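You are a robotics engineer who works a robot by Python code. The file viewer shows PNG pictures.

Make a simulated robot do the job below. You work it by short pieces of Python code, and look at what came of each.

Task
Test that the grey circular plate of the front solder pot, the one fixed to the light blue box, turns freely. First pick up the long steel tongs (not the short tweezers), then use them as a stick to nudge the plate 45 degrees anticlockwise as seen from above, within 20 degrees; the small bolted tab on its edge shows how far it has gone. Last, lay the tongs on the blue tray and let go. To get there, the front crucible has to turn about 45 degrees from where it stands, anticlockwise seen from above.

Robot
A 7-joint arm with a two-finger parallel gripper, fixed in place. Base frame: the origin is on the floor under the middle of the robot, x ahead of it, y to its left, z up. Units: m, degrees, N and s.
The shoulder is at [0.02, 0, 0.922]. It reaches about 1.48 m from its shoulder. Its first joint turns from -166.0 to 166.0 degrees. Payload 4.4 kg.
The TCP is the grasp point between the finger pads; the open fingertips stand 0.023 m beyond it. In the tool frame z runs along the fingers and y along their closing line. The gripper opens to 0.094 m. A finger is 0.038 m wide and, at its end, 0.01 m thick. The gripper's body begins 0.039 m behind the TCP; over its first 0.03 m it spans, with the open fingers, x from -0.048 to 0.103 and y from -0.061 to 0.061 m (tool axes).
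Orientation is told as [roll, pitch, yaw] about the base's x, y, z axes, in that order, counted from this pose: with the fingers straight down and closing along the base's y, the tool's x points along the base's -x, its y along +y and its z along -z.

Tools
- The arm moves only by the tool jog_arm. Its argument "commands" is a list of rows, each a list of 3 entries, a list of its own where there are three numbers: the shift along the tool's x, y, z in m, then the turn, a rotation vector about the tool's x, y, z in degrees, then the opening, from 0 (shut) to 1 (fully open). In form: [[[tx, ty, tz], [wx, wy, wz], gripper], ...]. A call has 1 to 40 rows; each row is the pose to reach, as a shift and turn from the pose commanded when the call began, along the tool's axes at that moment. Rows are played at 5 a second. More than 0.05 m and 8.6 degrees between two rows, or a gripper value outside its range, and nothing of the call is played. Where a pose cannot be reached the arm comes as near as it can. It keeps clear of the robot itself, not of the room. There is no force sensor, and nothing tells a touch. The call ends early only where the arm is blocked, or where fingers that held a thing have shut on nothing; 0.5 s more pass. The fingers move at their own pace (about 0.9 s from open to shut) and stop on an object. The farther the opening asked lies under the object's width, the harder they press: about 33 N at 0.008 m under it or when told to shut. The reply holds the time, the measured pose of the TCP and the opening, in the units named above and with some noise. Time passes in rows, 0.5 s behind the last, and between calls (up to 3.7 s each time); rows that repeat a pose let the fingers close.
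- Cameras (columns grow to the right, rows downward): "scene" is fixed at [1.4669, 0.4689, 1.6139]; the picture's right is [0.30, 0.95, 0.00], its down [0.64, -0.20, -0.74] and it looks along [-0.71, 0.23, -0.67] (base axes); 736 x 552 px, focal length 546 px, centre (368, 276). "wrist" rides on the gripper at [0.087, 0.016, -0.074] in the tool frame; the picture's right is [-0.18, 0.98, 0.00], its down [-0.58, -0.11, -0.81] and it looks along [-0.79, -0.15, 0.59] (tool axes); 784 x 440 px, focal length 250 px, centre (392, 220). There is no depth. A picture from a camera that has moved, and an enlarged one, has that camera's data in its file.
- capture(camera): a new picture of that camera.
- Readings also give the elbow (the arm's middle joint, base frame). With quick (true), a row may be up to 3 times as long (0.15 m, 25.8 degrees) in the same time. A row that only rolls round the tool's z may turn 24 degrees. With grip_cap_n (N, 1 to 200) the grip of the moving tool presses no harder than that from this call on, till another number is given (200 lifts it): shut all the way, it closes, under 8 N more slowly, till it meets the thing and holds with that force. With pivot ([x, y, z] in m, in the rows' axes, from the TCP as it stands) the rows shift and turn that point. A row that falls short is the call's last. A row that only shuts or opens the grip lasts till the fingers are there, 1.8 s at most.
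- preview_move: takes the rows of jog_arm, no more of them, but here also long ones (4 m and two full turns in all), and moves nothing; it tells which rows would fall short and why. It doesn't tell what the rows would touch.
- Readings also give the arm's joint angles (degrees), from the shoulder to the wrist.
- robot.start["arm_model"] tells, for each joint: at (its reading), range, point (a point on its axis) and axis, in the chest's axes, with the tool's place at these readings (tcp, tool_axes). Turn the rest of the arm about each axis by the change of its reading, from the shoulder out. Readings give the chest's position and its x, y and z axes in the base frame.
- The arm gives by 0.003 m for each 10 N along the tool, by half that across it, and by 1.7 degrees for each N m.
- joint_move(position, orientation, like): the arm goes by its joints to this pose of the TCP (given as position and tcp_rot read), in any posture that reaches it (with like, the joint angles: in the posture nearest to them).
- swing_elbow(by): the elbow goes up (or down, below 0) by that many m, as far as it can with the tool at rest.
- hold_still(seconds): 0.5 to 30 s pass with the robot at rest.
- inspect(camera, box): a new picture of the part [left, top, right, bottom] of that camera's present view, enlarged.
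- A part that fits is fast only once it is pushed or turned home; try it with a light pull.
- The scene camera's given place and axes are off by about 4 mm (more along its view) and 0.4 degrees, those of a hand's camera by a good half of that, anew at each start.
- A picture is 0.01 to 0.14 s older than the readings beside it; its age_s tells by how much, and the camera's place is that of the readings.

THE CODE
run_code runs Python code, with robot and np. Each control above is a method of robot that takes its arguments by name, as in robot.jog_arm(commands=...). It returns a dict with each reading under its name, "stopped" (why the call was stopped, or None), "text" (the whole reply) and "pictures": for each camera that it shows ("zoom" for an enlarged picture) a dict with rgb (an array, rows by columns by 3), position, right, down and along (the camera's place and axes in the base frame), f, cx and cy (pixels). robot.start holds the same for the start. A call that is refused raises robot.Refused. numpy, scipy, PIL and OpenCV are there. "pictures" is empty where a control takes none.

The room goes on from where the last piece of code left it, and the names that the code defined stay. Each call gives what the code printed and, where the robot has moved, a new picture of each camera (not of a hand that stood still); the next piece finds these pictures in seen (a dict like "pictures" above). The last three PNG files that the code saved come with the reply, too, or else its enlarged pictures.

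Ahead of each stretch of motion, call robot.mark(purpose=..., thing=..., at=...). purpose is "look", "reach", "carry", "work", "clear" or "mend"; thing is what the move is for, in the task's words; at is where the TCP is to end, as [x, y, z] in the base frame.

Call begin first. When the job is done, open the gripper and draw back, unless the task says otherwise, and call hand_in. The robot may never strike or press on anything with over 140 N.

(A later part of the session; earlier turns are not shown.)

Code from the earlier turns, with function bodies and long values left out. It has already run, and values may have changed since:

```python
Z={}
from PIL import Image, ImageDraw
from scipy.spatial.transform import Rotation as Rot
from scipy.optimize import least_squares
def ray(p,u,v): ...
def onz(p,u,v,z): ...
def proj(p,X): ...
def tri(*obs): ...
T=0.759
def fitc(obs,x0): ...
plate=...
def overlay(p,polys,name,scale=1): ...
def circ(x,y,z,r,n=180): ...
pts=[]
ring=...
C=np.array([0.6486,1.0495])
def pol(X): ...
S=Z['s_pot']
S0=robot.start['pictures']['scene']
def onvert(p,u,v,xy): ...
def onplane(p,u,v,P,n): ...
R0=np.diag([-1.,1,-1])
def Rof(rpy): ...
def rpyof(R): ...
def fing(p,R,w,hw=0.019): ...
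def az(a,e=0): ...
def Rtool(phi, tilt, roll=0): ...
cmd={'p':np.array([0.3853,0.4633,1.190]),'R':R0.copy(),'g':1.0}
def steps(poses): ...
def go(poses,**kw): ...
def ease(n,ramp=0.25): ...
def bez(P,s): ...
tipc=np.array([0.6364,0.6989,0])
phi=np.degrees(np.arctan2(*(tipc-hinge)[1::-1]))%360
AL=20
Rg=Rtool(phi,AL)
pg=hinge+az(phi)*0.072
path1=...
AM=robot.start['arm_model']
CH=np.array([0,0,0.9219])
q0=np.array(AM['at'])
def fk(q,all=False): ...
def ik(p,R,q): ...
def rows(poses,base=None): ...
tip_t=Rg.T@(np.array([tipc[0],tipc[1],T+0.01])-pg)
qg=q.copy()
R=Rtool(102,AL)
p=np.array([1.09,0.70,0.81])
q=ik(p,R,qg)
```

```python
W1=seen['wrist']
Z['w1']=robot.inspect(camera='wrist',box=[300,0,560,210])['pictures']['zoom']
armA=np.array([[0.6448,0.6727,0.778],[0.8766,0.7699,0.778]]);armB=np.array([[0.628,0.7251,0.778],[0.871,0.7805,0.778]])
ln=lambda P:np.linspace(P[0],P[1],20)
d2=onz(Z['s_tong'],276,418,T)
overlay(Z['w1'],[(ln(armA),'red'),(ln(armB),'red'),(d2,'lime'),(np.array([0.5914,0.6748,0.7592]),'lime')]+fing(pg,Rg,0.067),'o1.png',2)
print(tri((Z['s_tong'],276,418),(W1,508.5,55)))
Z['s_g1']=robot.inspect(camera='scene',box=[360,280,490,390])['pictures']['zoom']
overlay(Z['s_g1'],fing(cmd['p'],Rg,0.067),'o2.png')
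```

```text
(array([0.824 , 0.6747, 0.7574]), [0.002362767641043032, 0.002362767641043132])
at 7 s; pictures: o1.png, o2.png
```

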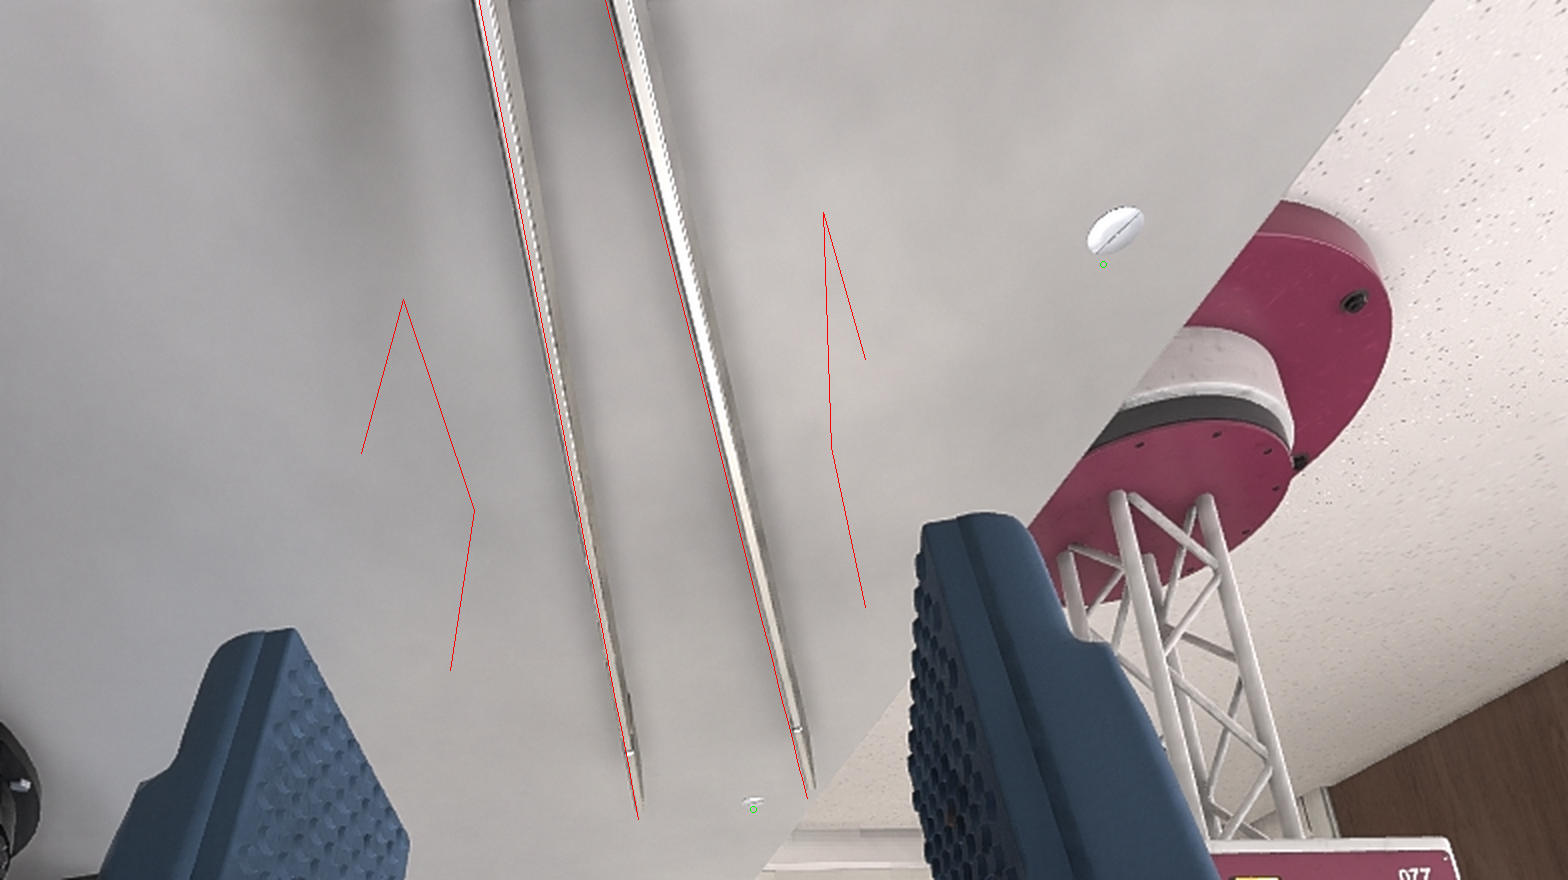

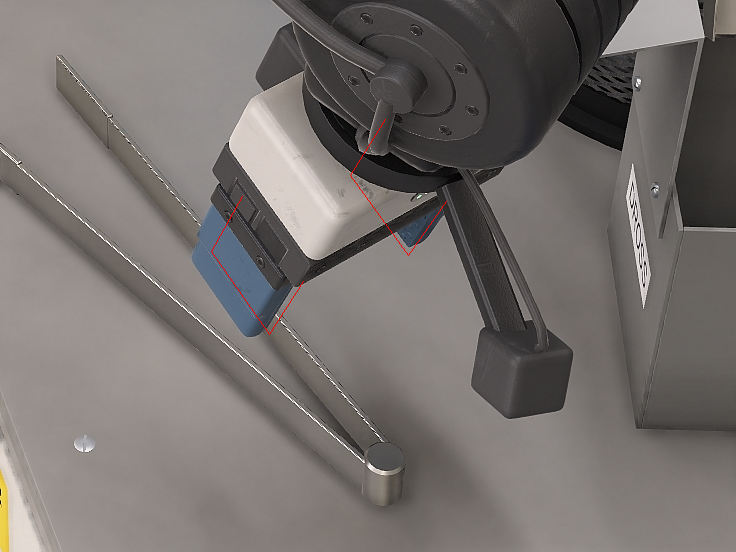

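```python
pg=pg+Rg[:,1]*0.0008
robot.mark(purpose='reach',thing='long steel tongs',at=pg.tolist())
a=cmd['p'].copy()
path=[(a+(pg-a)*s,Rg,0.7) for s in ease(7,0.4)]+[(pg,Rg,0.0)]
r=go(path)
Z['s_g2']=robot.inspect(camera='scene',box=[320,280,470,400])['pictures']['zoom']
```

```text
t: 9.6
position: [0.8109, 0.7538, 0.7902]
tcp_rot: [-0.1, -19.9, -162.1]
width: 0.0111
joint angles: [-42.3, 51.2, 12.5, 57.5, 8.3, 77.1, -158.7]
elbow: [0.4526, 0.3951, 1.2401]
joints allow a turn about the tool's z of: [330.0, -10.0]
chest position: [0.0006, -0.0, 0.9219]
chest axes: [[1.0, 0.0, 0.0], [0.0, 1.0, 0.0], [0.0, 0.0, 1.0]]
cmd [0.8103 0.7544 0.7906] [   0.      -20.     -162.0633] err [ 0.0006 -0.0006 -0.0004] [ 0.1202 -0.0662 -0.0709]
at 10 s; pictures: scene, wrist, 029_zoom.png
```

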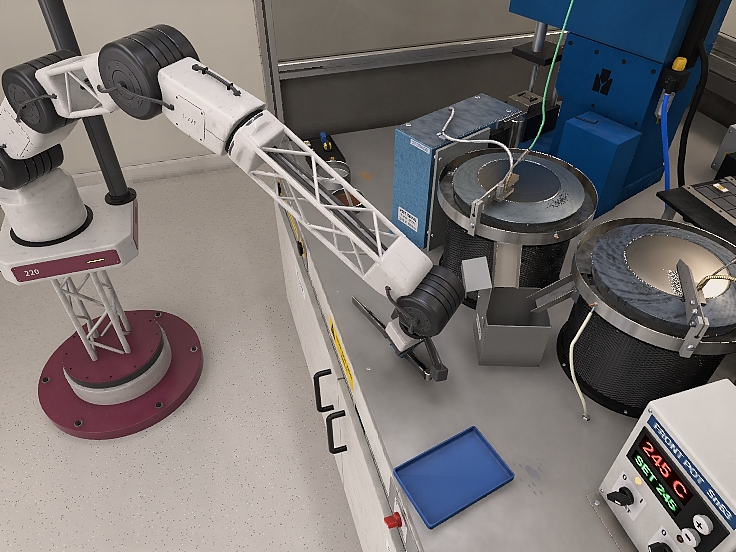

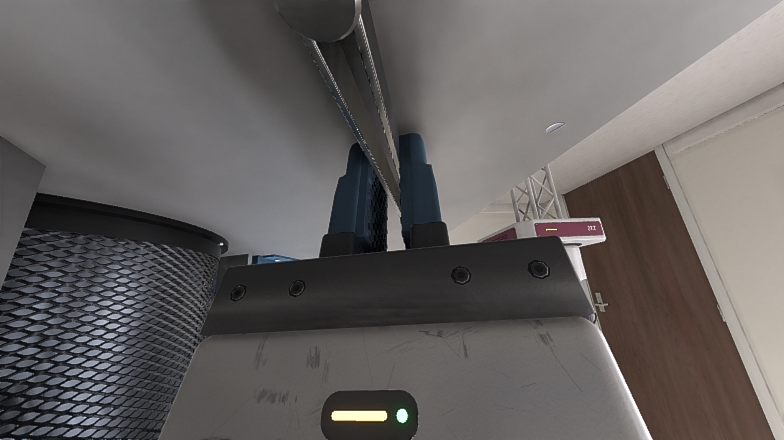

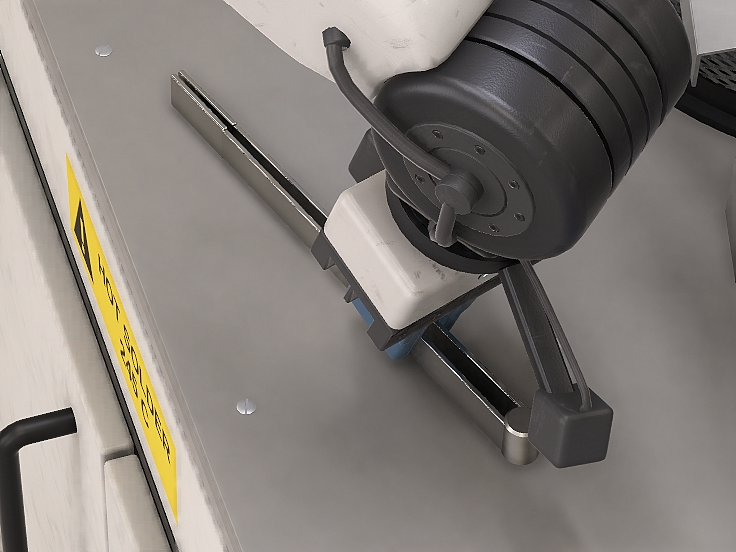

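```python
Z['s_tip']=robot.inspect(camera='scene',box=[340,288,380,318])['pictures']['zoom']
G=Z['s_g2']
print(onz(G,171,76,0.778),onz(G,181,71,0.778),onz(G,171,102,0.759),onz(G,521,421,0.779))
tc=(onz(G,171,76,0.778)+onz(G,181,71,0.778))/2
tip_top=Rg.T@(np.r_[tc[:2],0.778]-pg); tip_bot=Rg.T@(np.r_[tc[:2],0.760]-pg)
hin_top=Rg.T@(onz(G,521,421,0.779)-pg); hin_bot=hin_top+Rg.T@np.array([0,0,-0.02])
print(tip_top,tip_bot,hin_top,hin_bot)
def tong(p,R,c='red'): return [(p+np.array([hin_top,tip_top,tip_bot,hin_bot])@R.T,c)]
def sm(s,a,b): t=np.clip((s-a)/(b-a),0,1); return t*t*(3-2*t)
BE=65
Rw=Rtool(138,AL-BE); pw=np.array([0.568,0.915,1.05])-Rw@tip_bot
path2=[(bez([pg,pg+[0,0,0.2],[0.70,0.72,pw[2]+0.04],pw],s),Rtool(phi+(138-phi)*sm(s,0.08,1),AL-BE*sm(s,0.05,1)),0.0) for s in ease(26,0.22)]
print(steps(path2),pw)
for p,R,g in path2[::2]: print(p,p+R@tip_bot,pol(p+R@tip_bot))
print(robot.preview_move(commands=rows(path2))['text'])
```

```text
[0.6367 0.6966 0.778 ] [0.6349 0.7021 0.778 ] [0.6351 0.6967 0.759 ] [0.8791 0.7768 0.779 ]
[-0.1676 -0.0014  0.0744] [-0.1615 -0.0014  0.0913] [ 0.0719 -0.0002 -0.0138] [ 0.0788 -0.0002  0.005 ]
(26, np.float64(0.030106598171205267), np.float64(6.470362948069506)) [0.6039 0.8808 1.2288]
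[0.8103 0.7544 0.7944] [0.6358 0.6994 0.7638] (0.3504, 267.9, 0.7638)
[0.8094 0.7541 0.8233] [0.6349 0.6991 0.7927] (0.3507, 267.8, 0.7927)
[0.8047 0.7531 0.8744] [0.6304 0.7001 0.8392] (0.3498, 267.0, 0.8392)
[0.7949 0.7518 0.9334] [0.6209 0.7101 0.8843] (0.3405, 265.3, 0.8843)
[0.781  0.7513 0.9918] [0.6105 0.7286 0.9222] (0.3231, 263.2, 0.9222)
[0.7636 0.7528 1.0478] [0.6034 0.7529 0.9543] (0.3, 261.3, 0.9543)
[0.7432 0.7573 1.0997] [0.6015 0.779  0.9819] (0.2746, 260.1, 0.9819)
[0.7203 0.7658 1.1455] [0.6038 0.803  1.006 ] (0.2506, 259.7, 1.006)
[0.6956 0.7794 1.1835] [0.6066 0.8235 1.0268] (0.2299, 259.5, 1.0268)
[0.6697 0.7991 1.2118] [0.6053 0.8426 1.0433] (0.2114, 258.2, 1.0433)
[0.6431 0.826  1.2286] [0.5966 0.8648 1.0533] (0.1918, 254.3, 1.0533)
[0.6195 0.8566 1.2325] [0.5818 0.8917 1.0543] (0.1714, 247.1, 1.0543)
[0.6057 0.8778 1.2295] [0.5698 0.912  1.0507] (0.1585, 240.2, 1.0507)
every row is in reach
at 10 s; pictures: scene, wrist, 031_zoom.png
```

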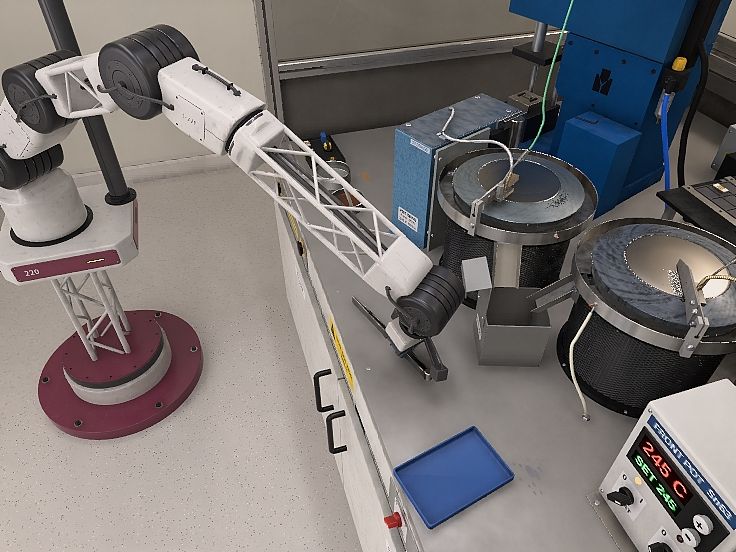

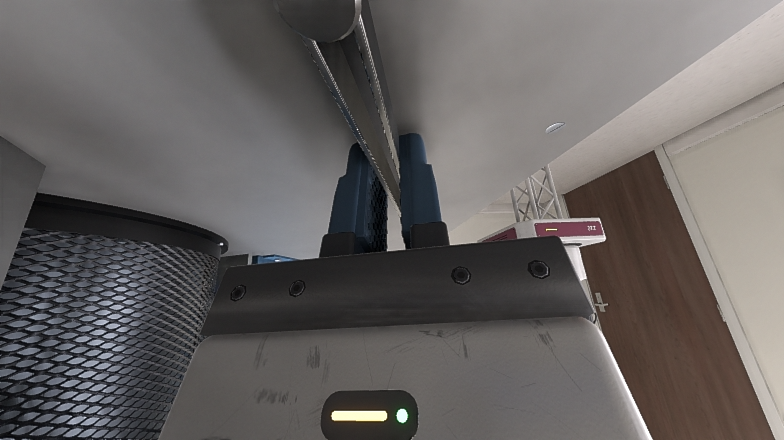

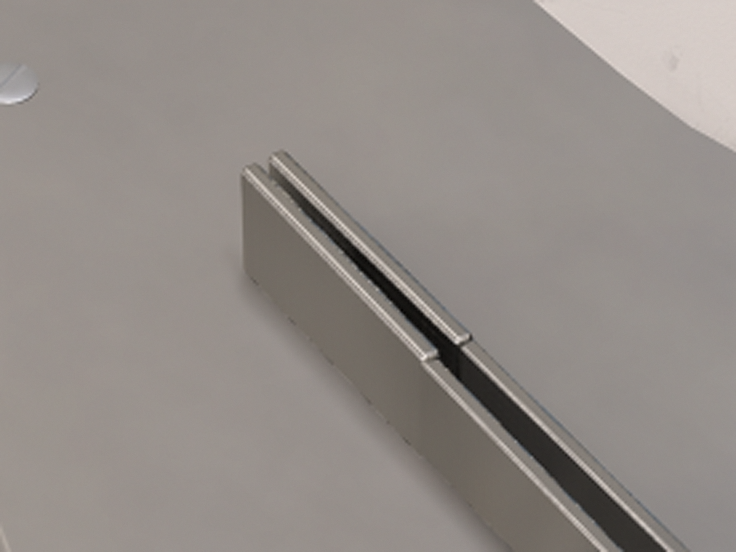

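```python
Wg=seen['wrist']
robot.mark(purpose='carry',thing='long steel tongs',at=pw.tolist())
r=go(path2)
Z['s3']=robot.inspect(camera='scene',box=[410,110,530,200])['pictures']['zoom']
Z['w3']=robot.inspect(camera='wrist',box=[270,130,500,260])['pictures']['zoom']
ov=tong(cmd['p'],cmd['R'])+[(circ(*plate[0]),'yellow'),(circ(*ring[0]),'lime')]
overlay(Z['s3'],ov,'o1.png',2);overlay(Z['w3'],ov,'o2.png',2)
```

```text
t: 15.2
position: [0.6031, 0.881, 1.2306]
tcp_rot: [0.3, 45.0, 138.0]
width: 0.0111
joint angles: [-63.1, 34.9, 8.0, 57.0, -43.1, 93.5, -72.5]
elbow: [0.2288, 0.4071, 1.4128]
joints allow a turn about the tool's z of: [240.0, -100.0]
chest position: [0.0006, -0.0, 0.9219]
chest axes: [[1.0, 0.0, 0.0], [0.0, 1.0, 0.0], [0.0, 0.0, 1.0]]
cmd [0.6039 0.8808 1.2288] [  0.  45. 138.] err [-0.0008  0.0002  0.0018] [-0.1576  0.1419 -0.2121]
at 15 s; pictures: scene, wrist, o1.png, o2.png
```

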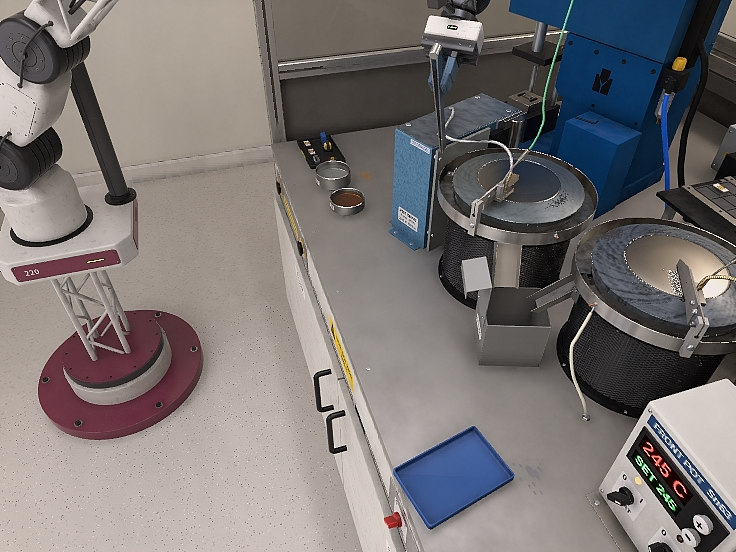

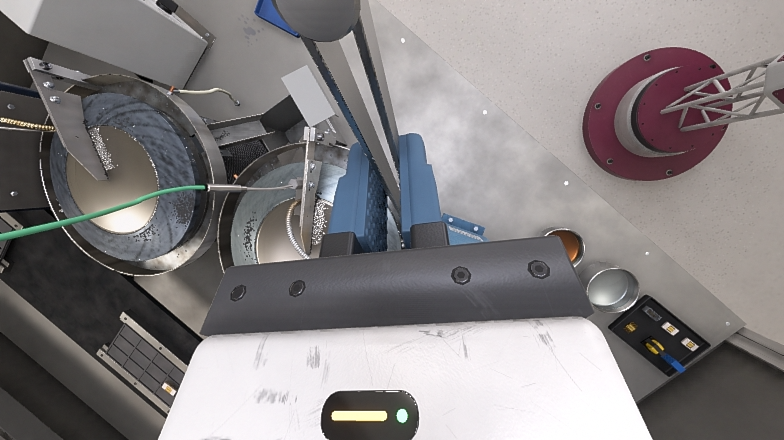

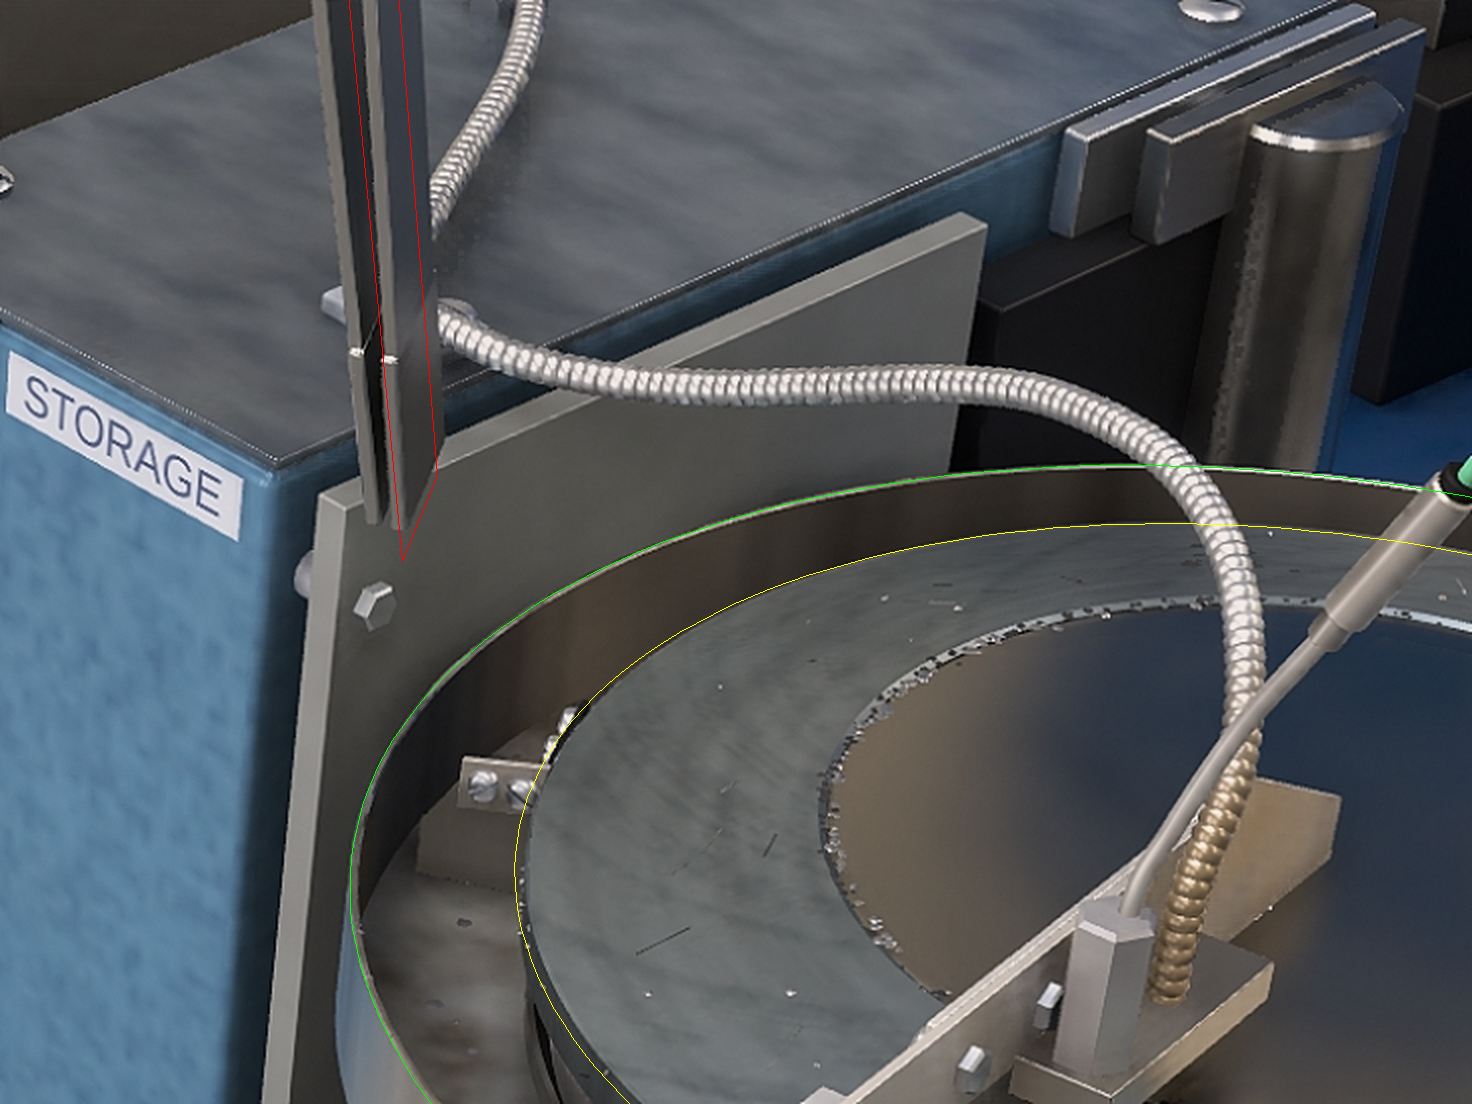

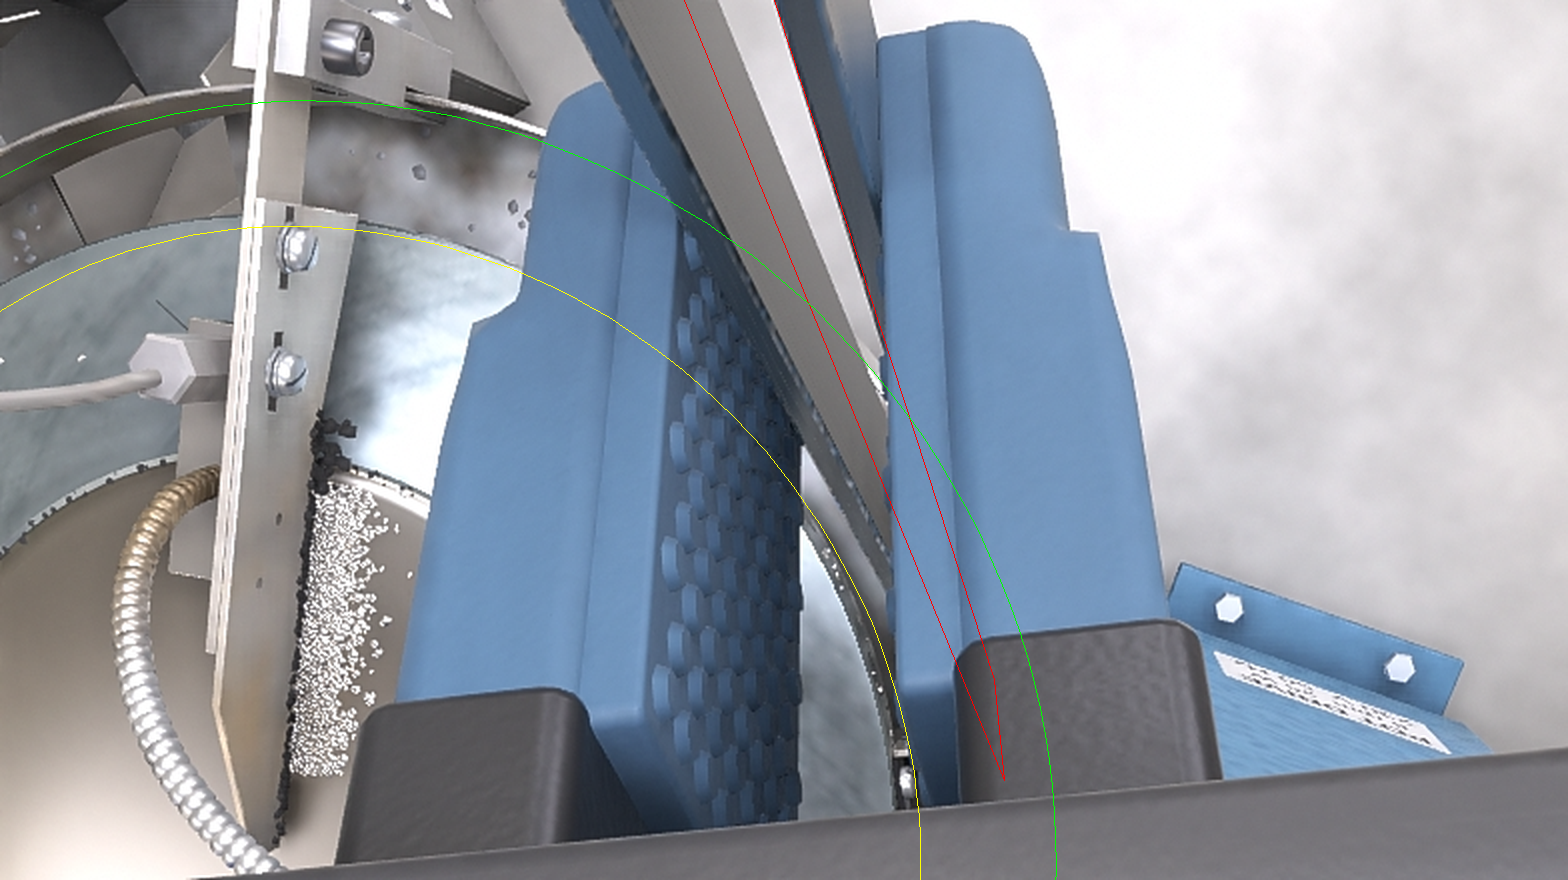

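```python
W3=seen['wrist']; S3=seen['scene']; r3=r
ii=robot.inspect(camera='wrist',box=[200,30,380,270]);Z['w3b']=ii['pictures']['zoom'];print(ii['text'])
Z['s3b']=robot.inspect(camera='scene',box=[380,10,520,165])['pictures']['zoom']
Z['w3c']=robot.inspect(camera='wrist',box=[380,20,680,270])['pictures']['zoom']
```

```text
1.83 times; it has an f, cx and cy of its own
at 15 s; pictures: 038_zoom.png, 039_zoom.png, 040_zoom.png
```

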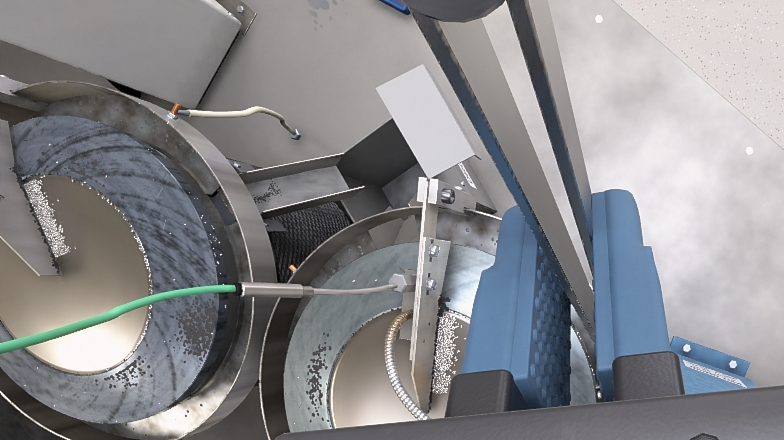

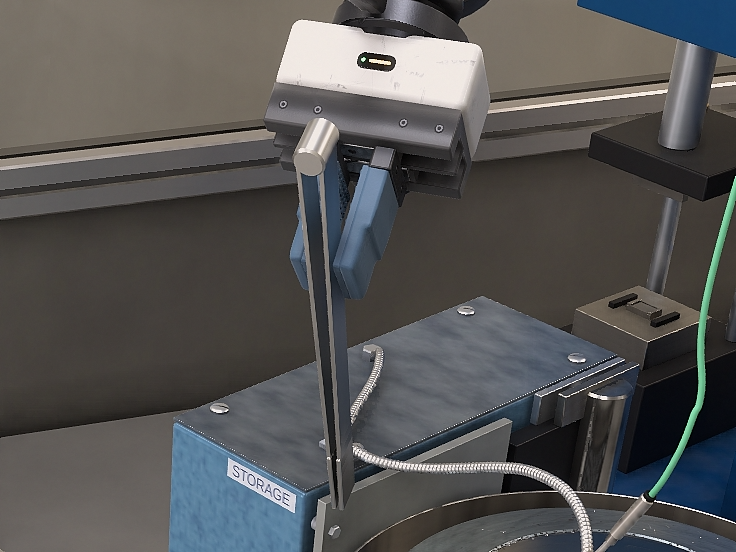

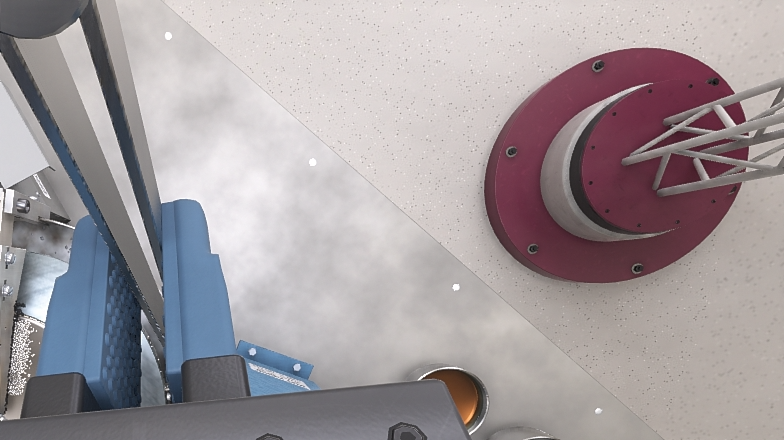

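```python
print([proj(Z['w3c'],onz(S0,*uv,0.03)) for uv in [(79,424),(161,410),(194,349),(47,379),(158,315)]])
# view id: 's' scene; 0..3 wrist at start, pre-grasp, grasp, above pot
TP={0:(np.array([0.3853,0.4633,1.190]),R0),1:(np.array([0.8381,0.7646,0.8705]),Rof([0,-20,-162])),2:(np.array([0.8109,0.7538,0.7902]),Rof([-0.1,-19.9,-162.1])),3:(np.array(r3['position']),Rof(r3['tcp_rot']))}
WP={
'sc1':[('s',Z['s_tong'],145,90),(0,Z['w_tab'],269,177),(1,Z['w1'],376.5,400.5),(3,Z['w3c'],312.5,162)],
'sc2':[('s',Z['s_tong'],276,418),(1,Z['w1'],558,115),(3,Z['w3c'],168,36),(2,Wg,555,127)],
'sc3':[('s',Z['s_far'],92,324),(3,Z['w3c'],456,287)],
'sc4':[('s',Z['s_far'],15,133),(3,Z['w3c'],598,411)],
'hex':[('s',Z['a'],437,270),(0,Z['c'],706,349),(3,Z['w3'],81,186)],
'cap':[(0,Z['c'],482,342),(3,Z['w3'],181,24)],
'post':[('s',Z['s_top'],170,392),(0,Z['w_pot'],507,262)],
'sh1':[('s',S,336,406),(0,Z['c'],329,277)],
'sh2':[('s',S,349,477),(3,Z['w3b'],376,89)],
'sh3':[('s',S,291,487),(3,Z['w3b'],423,65)],
'green':[('s',Z['a'],606,57),(3,Z['w3b'],239,290)],
'fb1':[('s',S,165,376),(3,Z['w3'],614.5,304)],
'fb2':[('s',S,128,349),(3,Z['w3'],700,334)],
'bs1':[(0,Z['c'],596,321),(3,Z['w3'],151,125)],
'bs2':[(0,Z['c'],669,302),(3,Z['w3'],146,186.5)],
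'pb':[('s',Z['s_tong'],586,27),(0,Z['w_tab'],700,159),(2,Wg,222,244)],
'or':[('s',Z['s_top'],522,441),(3,Z['w3b'],291,267)],
}
TL={
'g1':[(3,3,W3,238,293),('s',3,Z['s3b'],440,128)],
'g2':[(3,3,W3,297,288),('s',3,Z['s3b'],403,123)],
'g3':[(3,3,W3,461,275),('s',3,Z['s3b'],318,109)],
'g4':[(3,3,W3,538,269),('s',3,Z['s3b'],283,104)],
'led':[(3,3,W3,402,415),('s',3,Z['s3b'],363,60)],
'tipb':[('s',2,Z['s_tip'],266,266),('s',3,Z['s3'],193.5,263.5)],
}
PL=[('s',Z['s3'],[(263,440),(275,380),(300,347),(375,302),(450,277),(550,262)]),('s',Z['b'],[(440,139),(520,193),(590,275),(610,340),(590,400),(520,460),(420,497),(300,510),(180,503),(60,479)]),(0,Z['c'],[(521,270),(535,235),(570,195),(640,148),(700,110),(780,66)]),(3,Z['w3'],[(10,138),(60,117),(110,108),(200,113),(250,128),(410,279),(440,355)]),(3,Z['w3b'],[(284,375),(295,320),(325,279)])]
RI=[('s',Z['s3'],[(177,440),(190,382),(250,314),(350,267),(450,240),(550,233)]),('s',Z['b'],[(440,110),(560,177),(650,260),(693,360),(670,445),(600,515)]),(0,Z['c'],pts),(3,Z['w3'],[(10,70),(60,54),(110,45),(240,55),(268,65)]),(3,Z['w3b'],[(261,370),(275,305),(320,249)])]
def adj(p,x,v):
    q=dict(p)
    if v=='s': dt,dR=x[0:3],Rot.from_rotvec(x[3:6]).as_matrix()
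    else:
        R=TP[v][1]; dt=R@x[6:9]; w=R@x[9:12]
        if v<4: dt=dt+x[12+6*v:15+6*v]; w=w+x[15+6*v:18+6*v]
        dR=Rot.from_rotvec(w).as_matrix()
    q['position']=p['position']+dt
    for k in('right','down','along'): q[k]=dR@p[k]
    return q
def res(x,verbose=False):
    r=list(x[0:3]/0.004)+list(x[3:6]/np.radians(0.35))+list(x[6:9]/0.002)+list(x[9:12]/np.radians(0.25))
    for v in range(4): r+=list(x[12+6*v:15+6*v]/0.0006)+list(x[15+6*v:18+6*v]/np.radians(0.1))
    k=42
    def e(q,X,u,vv,name):
        o,d=ray(q,u,vv);D=X-o;dist=np.linalg.norm(D);ee=D-d*(D@d)
        if verbose: print(name,round(1000*np.linalg.norm(ee),1),end='; ')
        s=np.hypot(0.0004,dist*1.2/q['f']);return [ee@q['right']/s,ee@q['down']/s]
    for n,o in WP.items():
        for v,p,u,vv in o: r+=e(adj(p,x,v),x[k:k+3],u,vv,n)
        k+=3
    for n,o in TL.items():
        for v,t,p,u,vv in o: r+=e(adj(p,x,v),TP[t][0]+x[12+6*t:15+6*t]+Rot.from_rotvec(x[15+6*t:18+6*t]).as_matrix()@TP[t][1]@x[k:k+3],u,vv,n)
        k+=3
    g=x[k-18:k-6].reshape(4,3); r+=[(g[0,1]+g[3,1])/0.0005,(g[1,1]+g[2,1])/0.0005]+list((g[:,0]-g[:,0].mean())/0.0003)+list((g[:,2]-g[:,2].mean())/0.0003)
    for O,z,rr in((PL,x[38],x[39]),(RI,x[40],x[41])):
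        for v,p,uvs in O:
            q=adj(p,x,v)
            for u,vv in uvs:
                X=onz(q,u,vv,z);r.append((np.hypot(*(X[:2]-x[36:38]))-rr)/0.001)
    return np.array(r)
x0=np.r_[np.zeros(36),C,1.003,0.132,0.999,0.16]
for n,o in WP.items(): x0=np.r_[x0,tri(*[a[1:] for a in o])[0]]
for n,o in TL.items(): x0=np.r_[x0,tip_bot if n=='tipb' else TP[3][1].T@(tri(*[a[2:] for a in o])[0]-TP[3][0])]
sol=least_squares(res,x0,loss='soft_l1',x_scale=0.001);X=sol.x
res(X,True);print();print(X[:3],np.degrees(X[3:6]),X[6:9],np.degrees(X[9:12]));print(X[36:42])
for n,p in zip(list(WP)+list(TL),X[42:].reshape(-1,3)):print(n,p)
```

```text
[array([601.3903,  72.5923]), array([507.3249, 154.0181]), array([536.8248, 254.6073]), array([717.0423,  92.4272]), array([641.234 , 274.3857])]
sc1 0.2; sc1 0.3; sc1 0.2; sc1 0.5; sc2 0.3; sc2 0.1; sc2 0.3; sc2 0.4; sc3 0.3; sc3 93.9; sc4 0.2; sc4 92.3; hex 0.4; hex 0.4; hex 0.4; cap 0.0; cap 0.0; post 0.0; post 0.4; sh1 0.2; sh1 0.5; sh2 0.1; sh2 0.1; sh3 0.1; sh3 0.2; green 0.0; green 0.1; fb1 0.4; fb1 0.2; fb2 0.3; fb2 0.1; bs1 0.0; bs1 0.0; bs2 0.4; bs2 0.1; pb 0.2; pb 0.4; pb 1.4; or 0.1; or 0.5; g1 0.3; g1 0.2; g2 0.2; g2 0.2; g3 0.1; g3 0.3; g4 0.1; g4 0.3; led 0.2; led 0.4; tipb 0.0; tipb 0.0; 
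[-0.0008 -0.      0.001 ] [ 0.0483 -0.2279 -0.0247] [-0.0015  0.      0.0003] [-0.1423 -0.0731  0.0769]
[0.6524 1.0497 1.0035 0.1314 0.999  0.1584]
sc1 [0.5952 0.6756 0.7583]
sc2 [0.8262 0.6752 0.7589]
sc3 [0.3425 0.6439 0.892 ]
sc4 [0.143  0.6443 0.8889]
hex [0.7138 0.97   1.0578]
cap [0.7274 0.9056 1.0367]
post [0.743  0.9043 0.9967]
sh1 [0.7869 0.9192 0.9529]
sh2 [0.8664 0.8903 0.9533]
sh3 [0.8521 0.85   0.9413]
green [0.741  0.9941 1.1407]
fb1 [0.4925 0.8942 0.7647]
fb2 [0.4369 0.872  0.7656]
bs1 [0.7138 0.941  1.0385]
bs2 [0.7016 0.9601 1.0389]
pb [0.6271 0.9159 0.7654]
or [0.8187 1.0427 0.9923]
g1 [ 0.0257 -0.0396 -0.0477]
g2 [ 0.0257 -0.0217 -0.0476]
g3 [ 0.0257  0.0217 -0.0476]
g4 [ 0.0257  0.0395 -0.0476]
led [ 0.0263  0.0066 -0.0746]
tipb [-0.1572 -0.0015  0.0917]
at 15 s; pictures: none, as the robot has not moved
```

```python
WP['sc3']=[('s',Z['s_far'],92,324),(3,Z['w3c'],598,411)]
WP['sc4']=[('s',S0,79,424),(3,Z['w3c'],599,65)]
x0=np.r_[np.zeros(36),C,1.003,0.132,0.999,0.16]
for n,o in WP.items(): x0=np.r_[x0,tri(*[a[1:] for a in o])[0]]
for n,o in TL.items(): x0=np.r_[x0,tip_bot if n=='tipb' else TP[3][1].T@(tri(*[a[2:] for a in o])[0]-TP[3][0])]
sol=least_squares(res,x0,loss='soft_l1',x_scale=0.001);X=sol.x
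res(X,True);print();print(X[:3],np.degrees(X[3:6]),X[6:9],np.degrees(X[9:12]));print(X[36:42],X[-3:],X[30:33],np.degrees(X[33:36]))
C=X[36:38].copy()
sc=lambda p:adj(p,X,'s')
st=sc(Z['s_tab']); w3=adj(Z['w3'],X,3)
for z in [1.003,1.0,0.998,0.996,0.993]:
    print(z,'tab outer top',pol(onz(st,217,205,z)),'inner',pol(onz(st,303,213,z)),'wrist',pol(onz(w3,451,375,z)))
for z in [0.98,0.975,0.97,0.965]:
    print(z,'blade outer bottom',pol(onz(st,172,320,z)),'inner',pol(onz(st,274,341,z)))
zz=robot.inspect(camera='wrist',box=[380,222,424,254])
zz=robot.inspect(camera='scene',box=[438,160,464,185])['pictures']['zoom']
im=zz['rgb'].astype(float);Image.fromarray(np.clip((im/255)**0.6*300,0,255).astype(np.uint8)).save('o1.png')
zz2=robot.inspect(camera='wrist',box=[380,222,424,254])['pictures']['zoom'];Image.fromarray(np.clip((zz2['rgb']/255)**0.6*280,0,255).astype(np.uint8)).save('o2.png')
```

```text
sc1 0.1; sc1 0.4; sc1 0.1; sc1 0.2; sc2 0.2; sc2 0.1; sc2 0.3; sc2 0.3; sc3 0.0; sc3 0.1; sc4 1.4; sc4 3.2; hex 0.4; hex 0.5; hex 0.4; cap 0.0; cap 0.0; post 0.0; post 0.4; sh1 0.2; sh1 0.5; sh2 0.1; sh2 0.1; sh3 0.1; sh3 0.2; green 0.0; green 0.1; fb1 0.0; fb1 0.0; fb2 0.1; fb2 0.1; bs1 0.0; bs1 0.0; bs2 0.5; bs2 0.1; pb 0.2; pb 0.4; pb 1.3; or 0.2; or 0.5; g1 0.2; g1 0.3; g2 0.1; g2 0.1; g3 0.2; g3 0.3; g4 0.2; g4 0.2; led 0.1; led 0.2; tipb 0.0; tipb 0.0; 
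[ 0.0002 -0.      0.0007] [ 0.0502 -0.1742 -0.0102] [-0.0017  0.0002 -0.    ] [-0.1452 -0.0304  0.113 ]
[0.6525 1.0497 1.0038 0.1315 0.9993 0.1585] [-0.1573 -0.0013  0.0913] [-0.     -0.0001 -0.0001] [-0.0503  0.017  -0.0004]
1.003 tab outer top (0.1461, 231.9, 1.003) inner (0.1316, 230.7, 1.003) wrist (0.1338, 229.9, 1.003)
1.0 tab outer top (0.1471, 230.0, 1.0) inner (0.1327, 228.6, 1.0) wrist (0.1334, 229.6, 1.0)
0.998 tab outer top (0.1479, 228.7, 0.998) inner (0.1335, 227.2, 0.998) wrist (0.1331, 229.4, 0.998)
0.996 tab outer top (0.1487, 227.5, 0.996) inner (0.1343, 225.8, 0.996) wrist (0.1329, 229.2, 0.996)
0.993 tab outer top (0.1501, 225.6, 0.993) inner (0.1358, 223.8, 0.993) wrist (0.1325, 228.9, 0.993)
0.98 blade outer bottom (0.1512, 232.7, 0.98) inner (0.1329, 232.9, 0.98)
0.975 blade outer bottom (0.1529, 229.7, 0.975) inner (0.1344, 229.5, 0.975)
0.97 blade outer bottom (0.1549, 226.8, 0.97) inner (0.1364, 226.3, 0.97)
0.965 blade outer bottom (0.1574, 224.0, 0.965) inner (0.1388, 223.1, 0.965)
at 15 s; pictures: o1.png, o2.png
```

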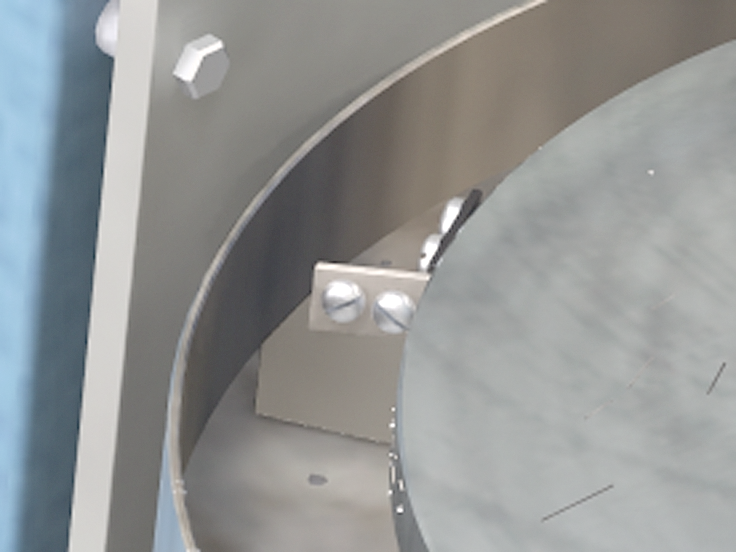

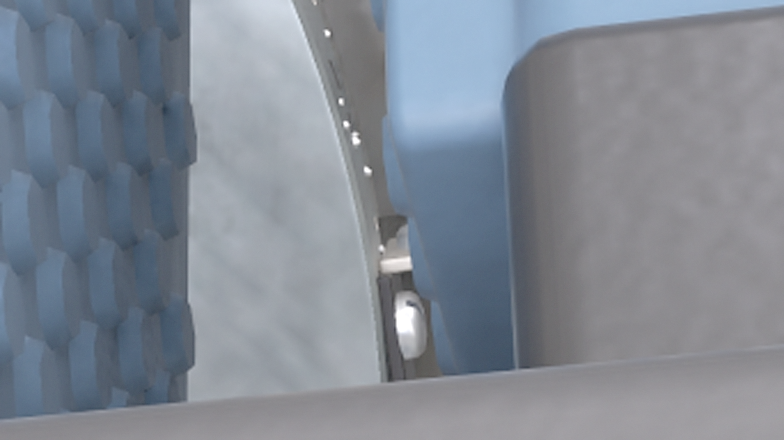

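```python
for p in (W3,Z['w3'],Z['w3b'],Z['w3c'],zz2): print(p['position'],p['along'])
print(cmd['p']+cmd['R']@np.array([0.087,0.016,-0.074]))
d=X[-3:]-tip_bot; tip_bot=tip_bot+d; tip_top=tip_top+d; hin_top=hin_top+d; hin_bot=hin_bot+d
RT=0.1457;ZT=0.982
def work(th,z=ZT,r=RT):
    R=Rtool(th-90,AL-BE); return (np.r_[C+r*az(th)[:2],z]-R@tip_bot,R,0.0)
TH0=223.0
t0=cmd['p']+cmd['R']@tip_bot; e=np.r_[C+RT*az(TH0)[:2],0]
path3=[]
for s in ease(12,0.35):
    R=Rtool(138+(TH0-90-138)*sm(s,0,0.6),AL-BE); t=bez([t0,e+[0,0,1.04],e+[0,0,1.025],e+[0,0,1.005],e+[0,0,ZT]],s)
    path3.append((t-R@tip_bot,R,0.0)); print(pol(t))
overlay(sc(Z['s3']),tong(cmd['p'],cmd['R'])+tong(*path3[-1][:2],'cyan')+[(np.array([p+R@tip_bot for p,R,g in path3]),'yellow'),(circ(*X[36:40]),'lime'),(circ(*C,*X[40:42]),'lime')],'o1.png',2)
```

```text
[0.6002 0.8632 1.344 ] [-0.0078  0.2047 -0.9788]
[0.6002 0.8632 1.344 ] [-0.0078  0.2047 -0.9788]
[0.6002 0.8632 1.344 ] [-0.0078  0.2047 -0.9788]
[0.6002 0.8632 1.344 ] [-0.0078  0.2047 -0.9788]
[0.6002 0.8632 1.344 ] [-0.0078  0.2047 -0.9788]
[0.6    0.8627 1.3426]
(0.158, 237.8, 1.0519)
(0.1545, 234.7, 1.0487)
(0.1508, 230.9, 1.0438)
(0.1483, 227.6, 1.0374)
(0.1469, 225.4, 1.0304)
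(0.1462, 224.1, 1.0228)
(0.1459, 223.4, 1.0147)
(0.1457, 223.1, 1.006)
(0.1457, 223.0, 0.9971)
(0.1457, 223.0, 0.9892)
(0.1457, 223.0, 0.9839)
(0.1457, 223.0, 0.982)
at 15 s; pictures: o1.png
```

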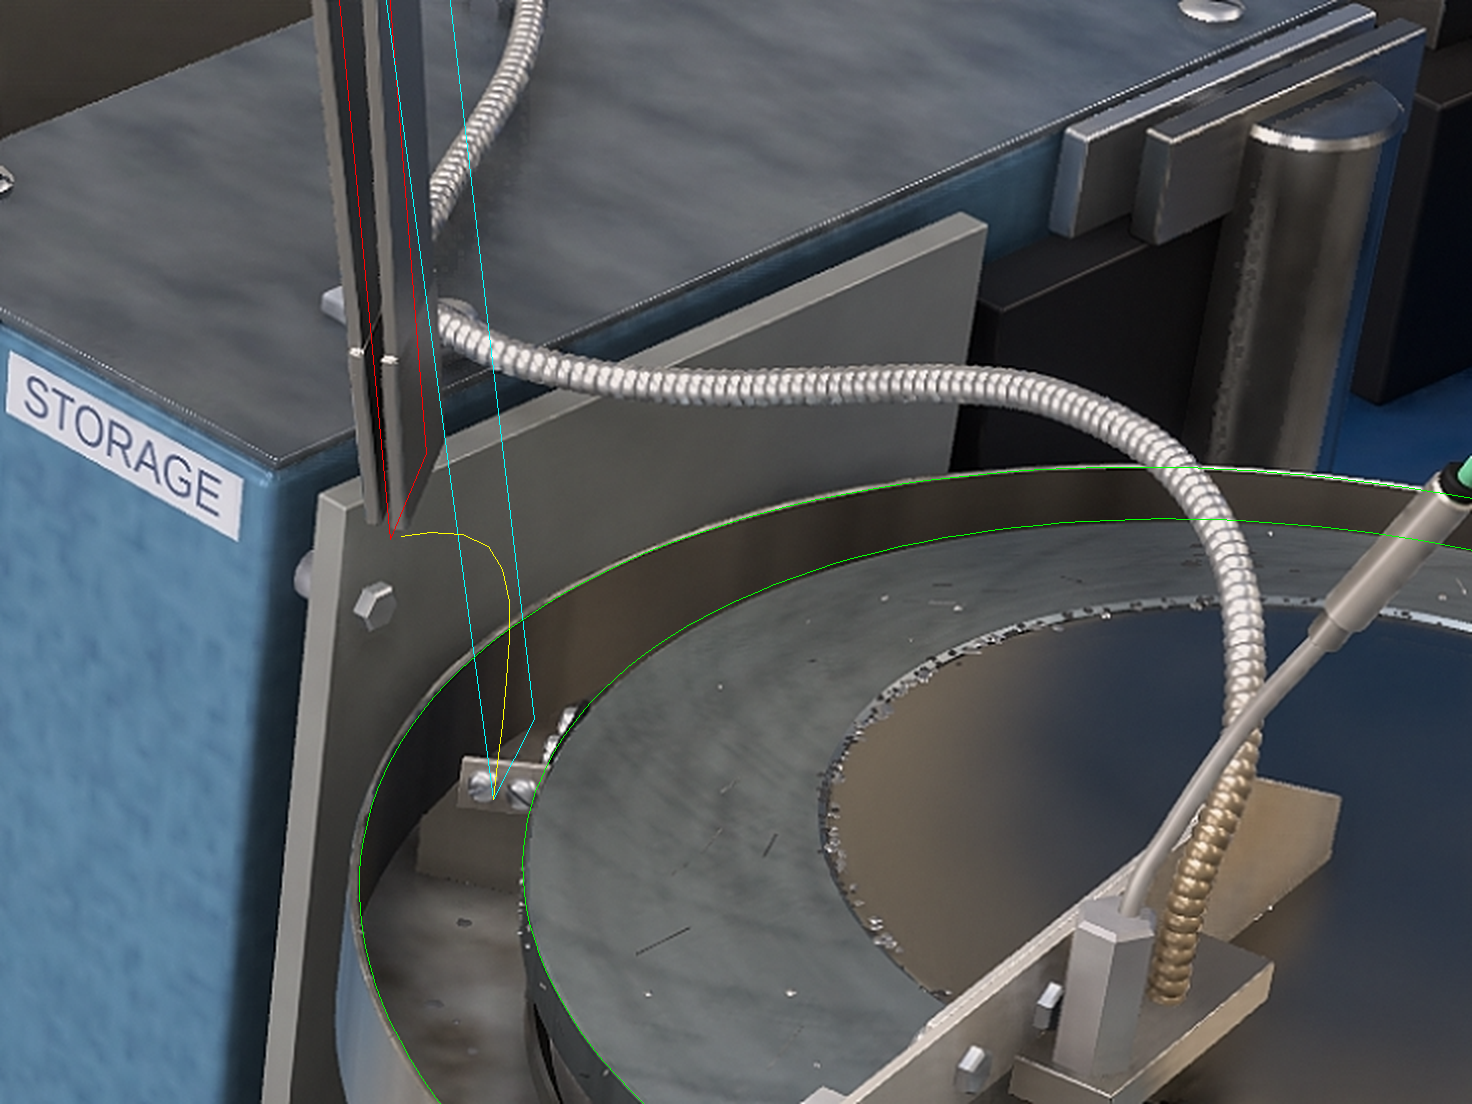

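```python
robot.mark(purpose='reach',thing="small bolted tab on the front pot's grey plate",at=path3[-1][0].tolist())
r=go(path3)
def chk(box=[420,140,520,215],name='o1.png'):
    z=robot.inspect(camera='scene',box=box)['pictures']['zoom']
    overlay(sc(z),tong(np.array(r['position']),Rof(r['tcp_rot'])),name,2); return z
Z['s4']=chk()
```

```text
t: 17.9
position: [0.5765, 0.9157, 1.1572]
tcp_rot: [0.0, 44.9, 133.1]
width: 0.0111
joint angles: [-64.9, 38.5, 9.2, 55.6, -41.2, 95.4, -65.2]
elbow: [0.2287, 0.4439, 1.3823]
joints allow a turn about the tool's z of: [240.0, -100.0]
chest position: [0.0006, -0.0, 0.9219]
chest axes: [[1.0, 0.0, 0.0], [0.0, 1.0, 0.0], [0.0, 0.0, 1.0]]
cmd [0.5768 0.9152 1.1578] [  0.  45. 133.] err [-0.0003  0.0005 -0.0006] [0.0731 0.0683 0.1   ]
at 18 s; pictures: scene, wrist, o1.png
```

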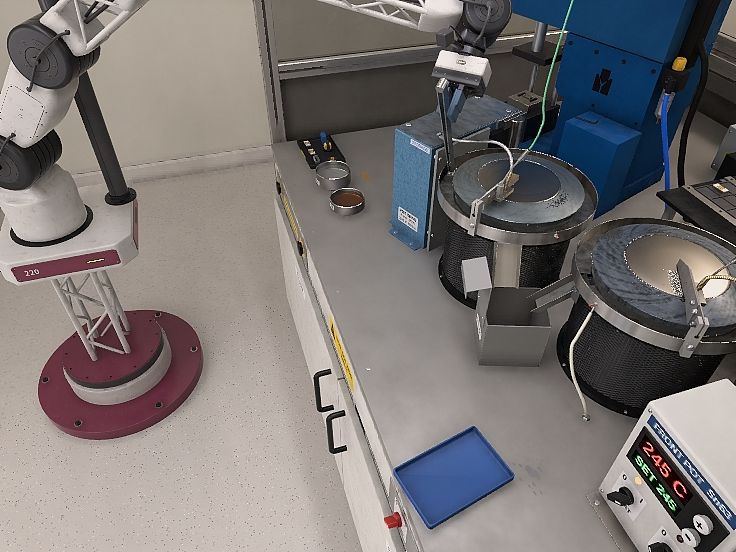

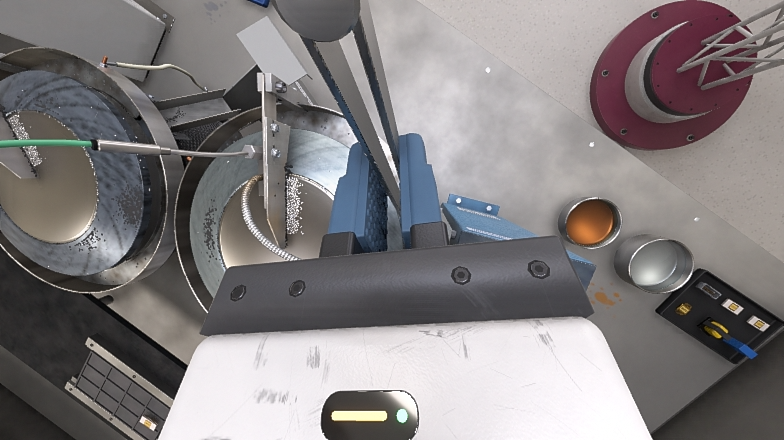

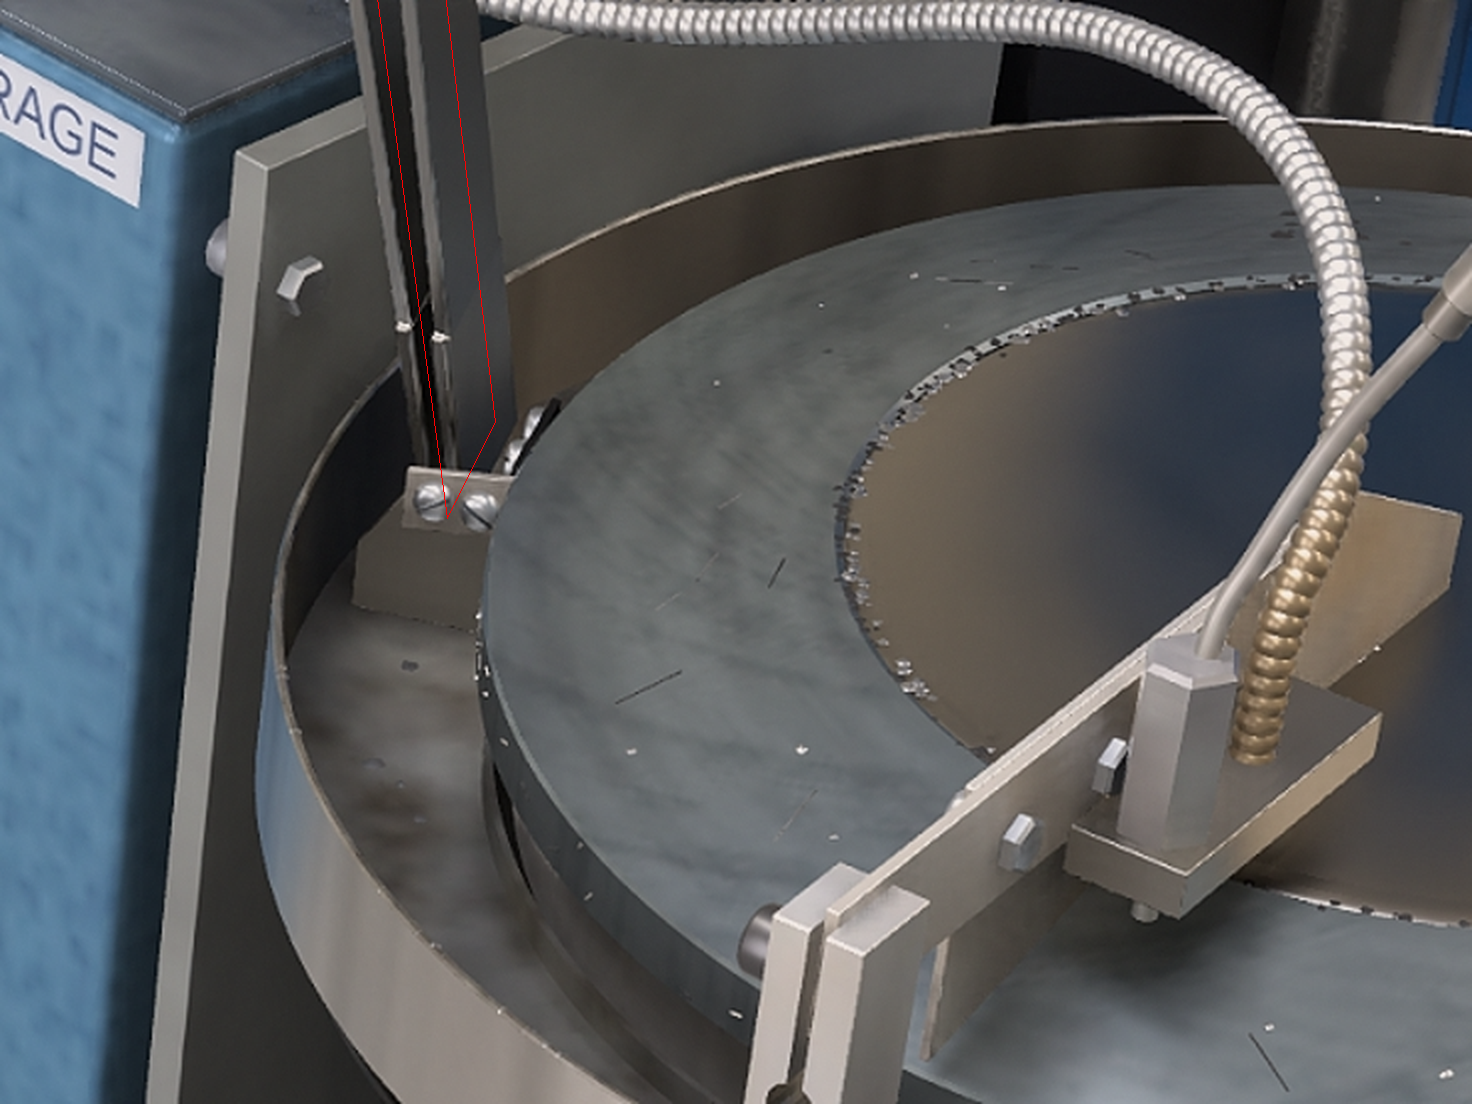

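```python
robot.mark(purpose='work',thing="grey circular plate of the front solder pot",at=work(270.6)[0].tolist())
r=go([work(TH0+(236-TH0)*s) for s in ease(8,0.3)])
Z['s5']=chk()
```

```text
t: 20.0
position: [0.608, 0.902, 1.1585]
tcp_rot: [0.3, 44.3, 146.1]
width: 0.0111
joint angles: [-63.4, 35.4, 10.4, 59.2, -44.1, 84.7, -74.3]
elbow: [0.2296, 0.4211, 1.3985]
joints allow a turn about the tool's z of: [250.0, -90.0]
chest position: [0.0006, -0.0, 0.9219]
chest axes: [[1.0, 0.0, 0.0], [0.0, 1.0, 0.0], [0.0, 0.0, 1.0]]
cmd [0.609  0.9017 1.1578] [ -0.  45. 146.] err [-0.001   0.0003  0.0007] [ 0.2139  0.6999 -0.1108]
at 20 s; pictures: scene, wrist, o1.png
```

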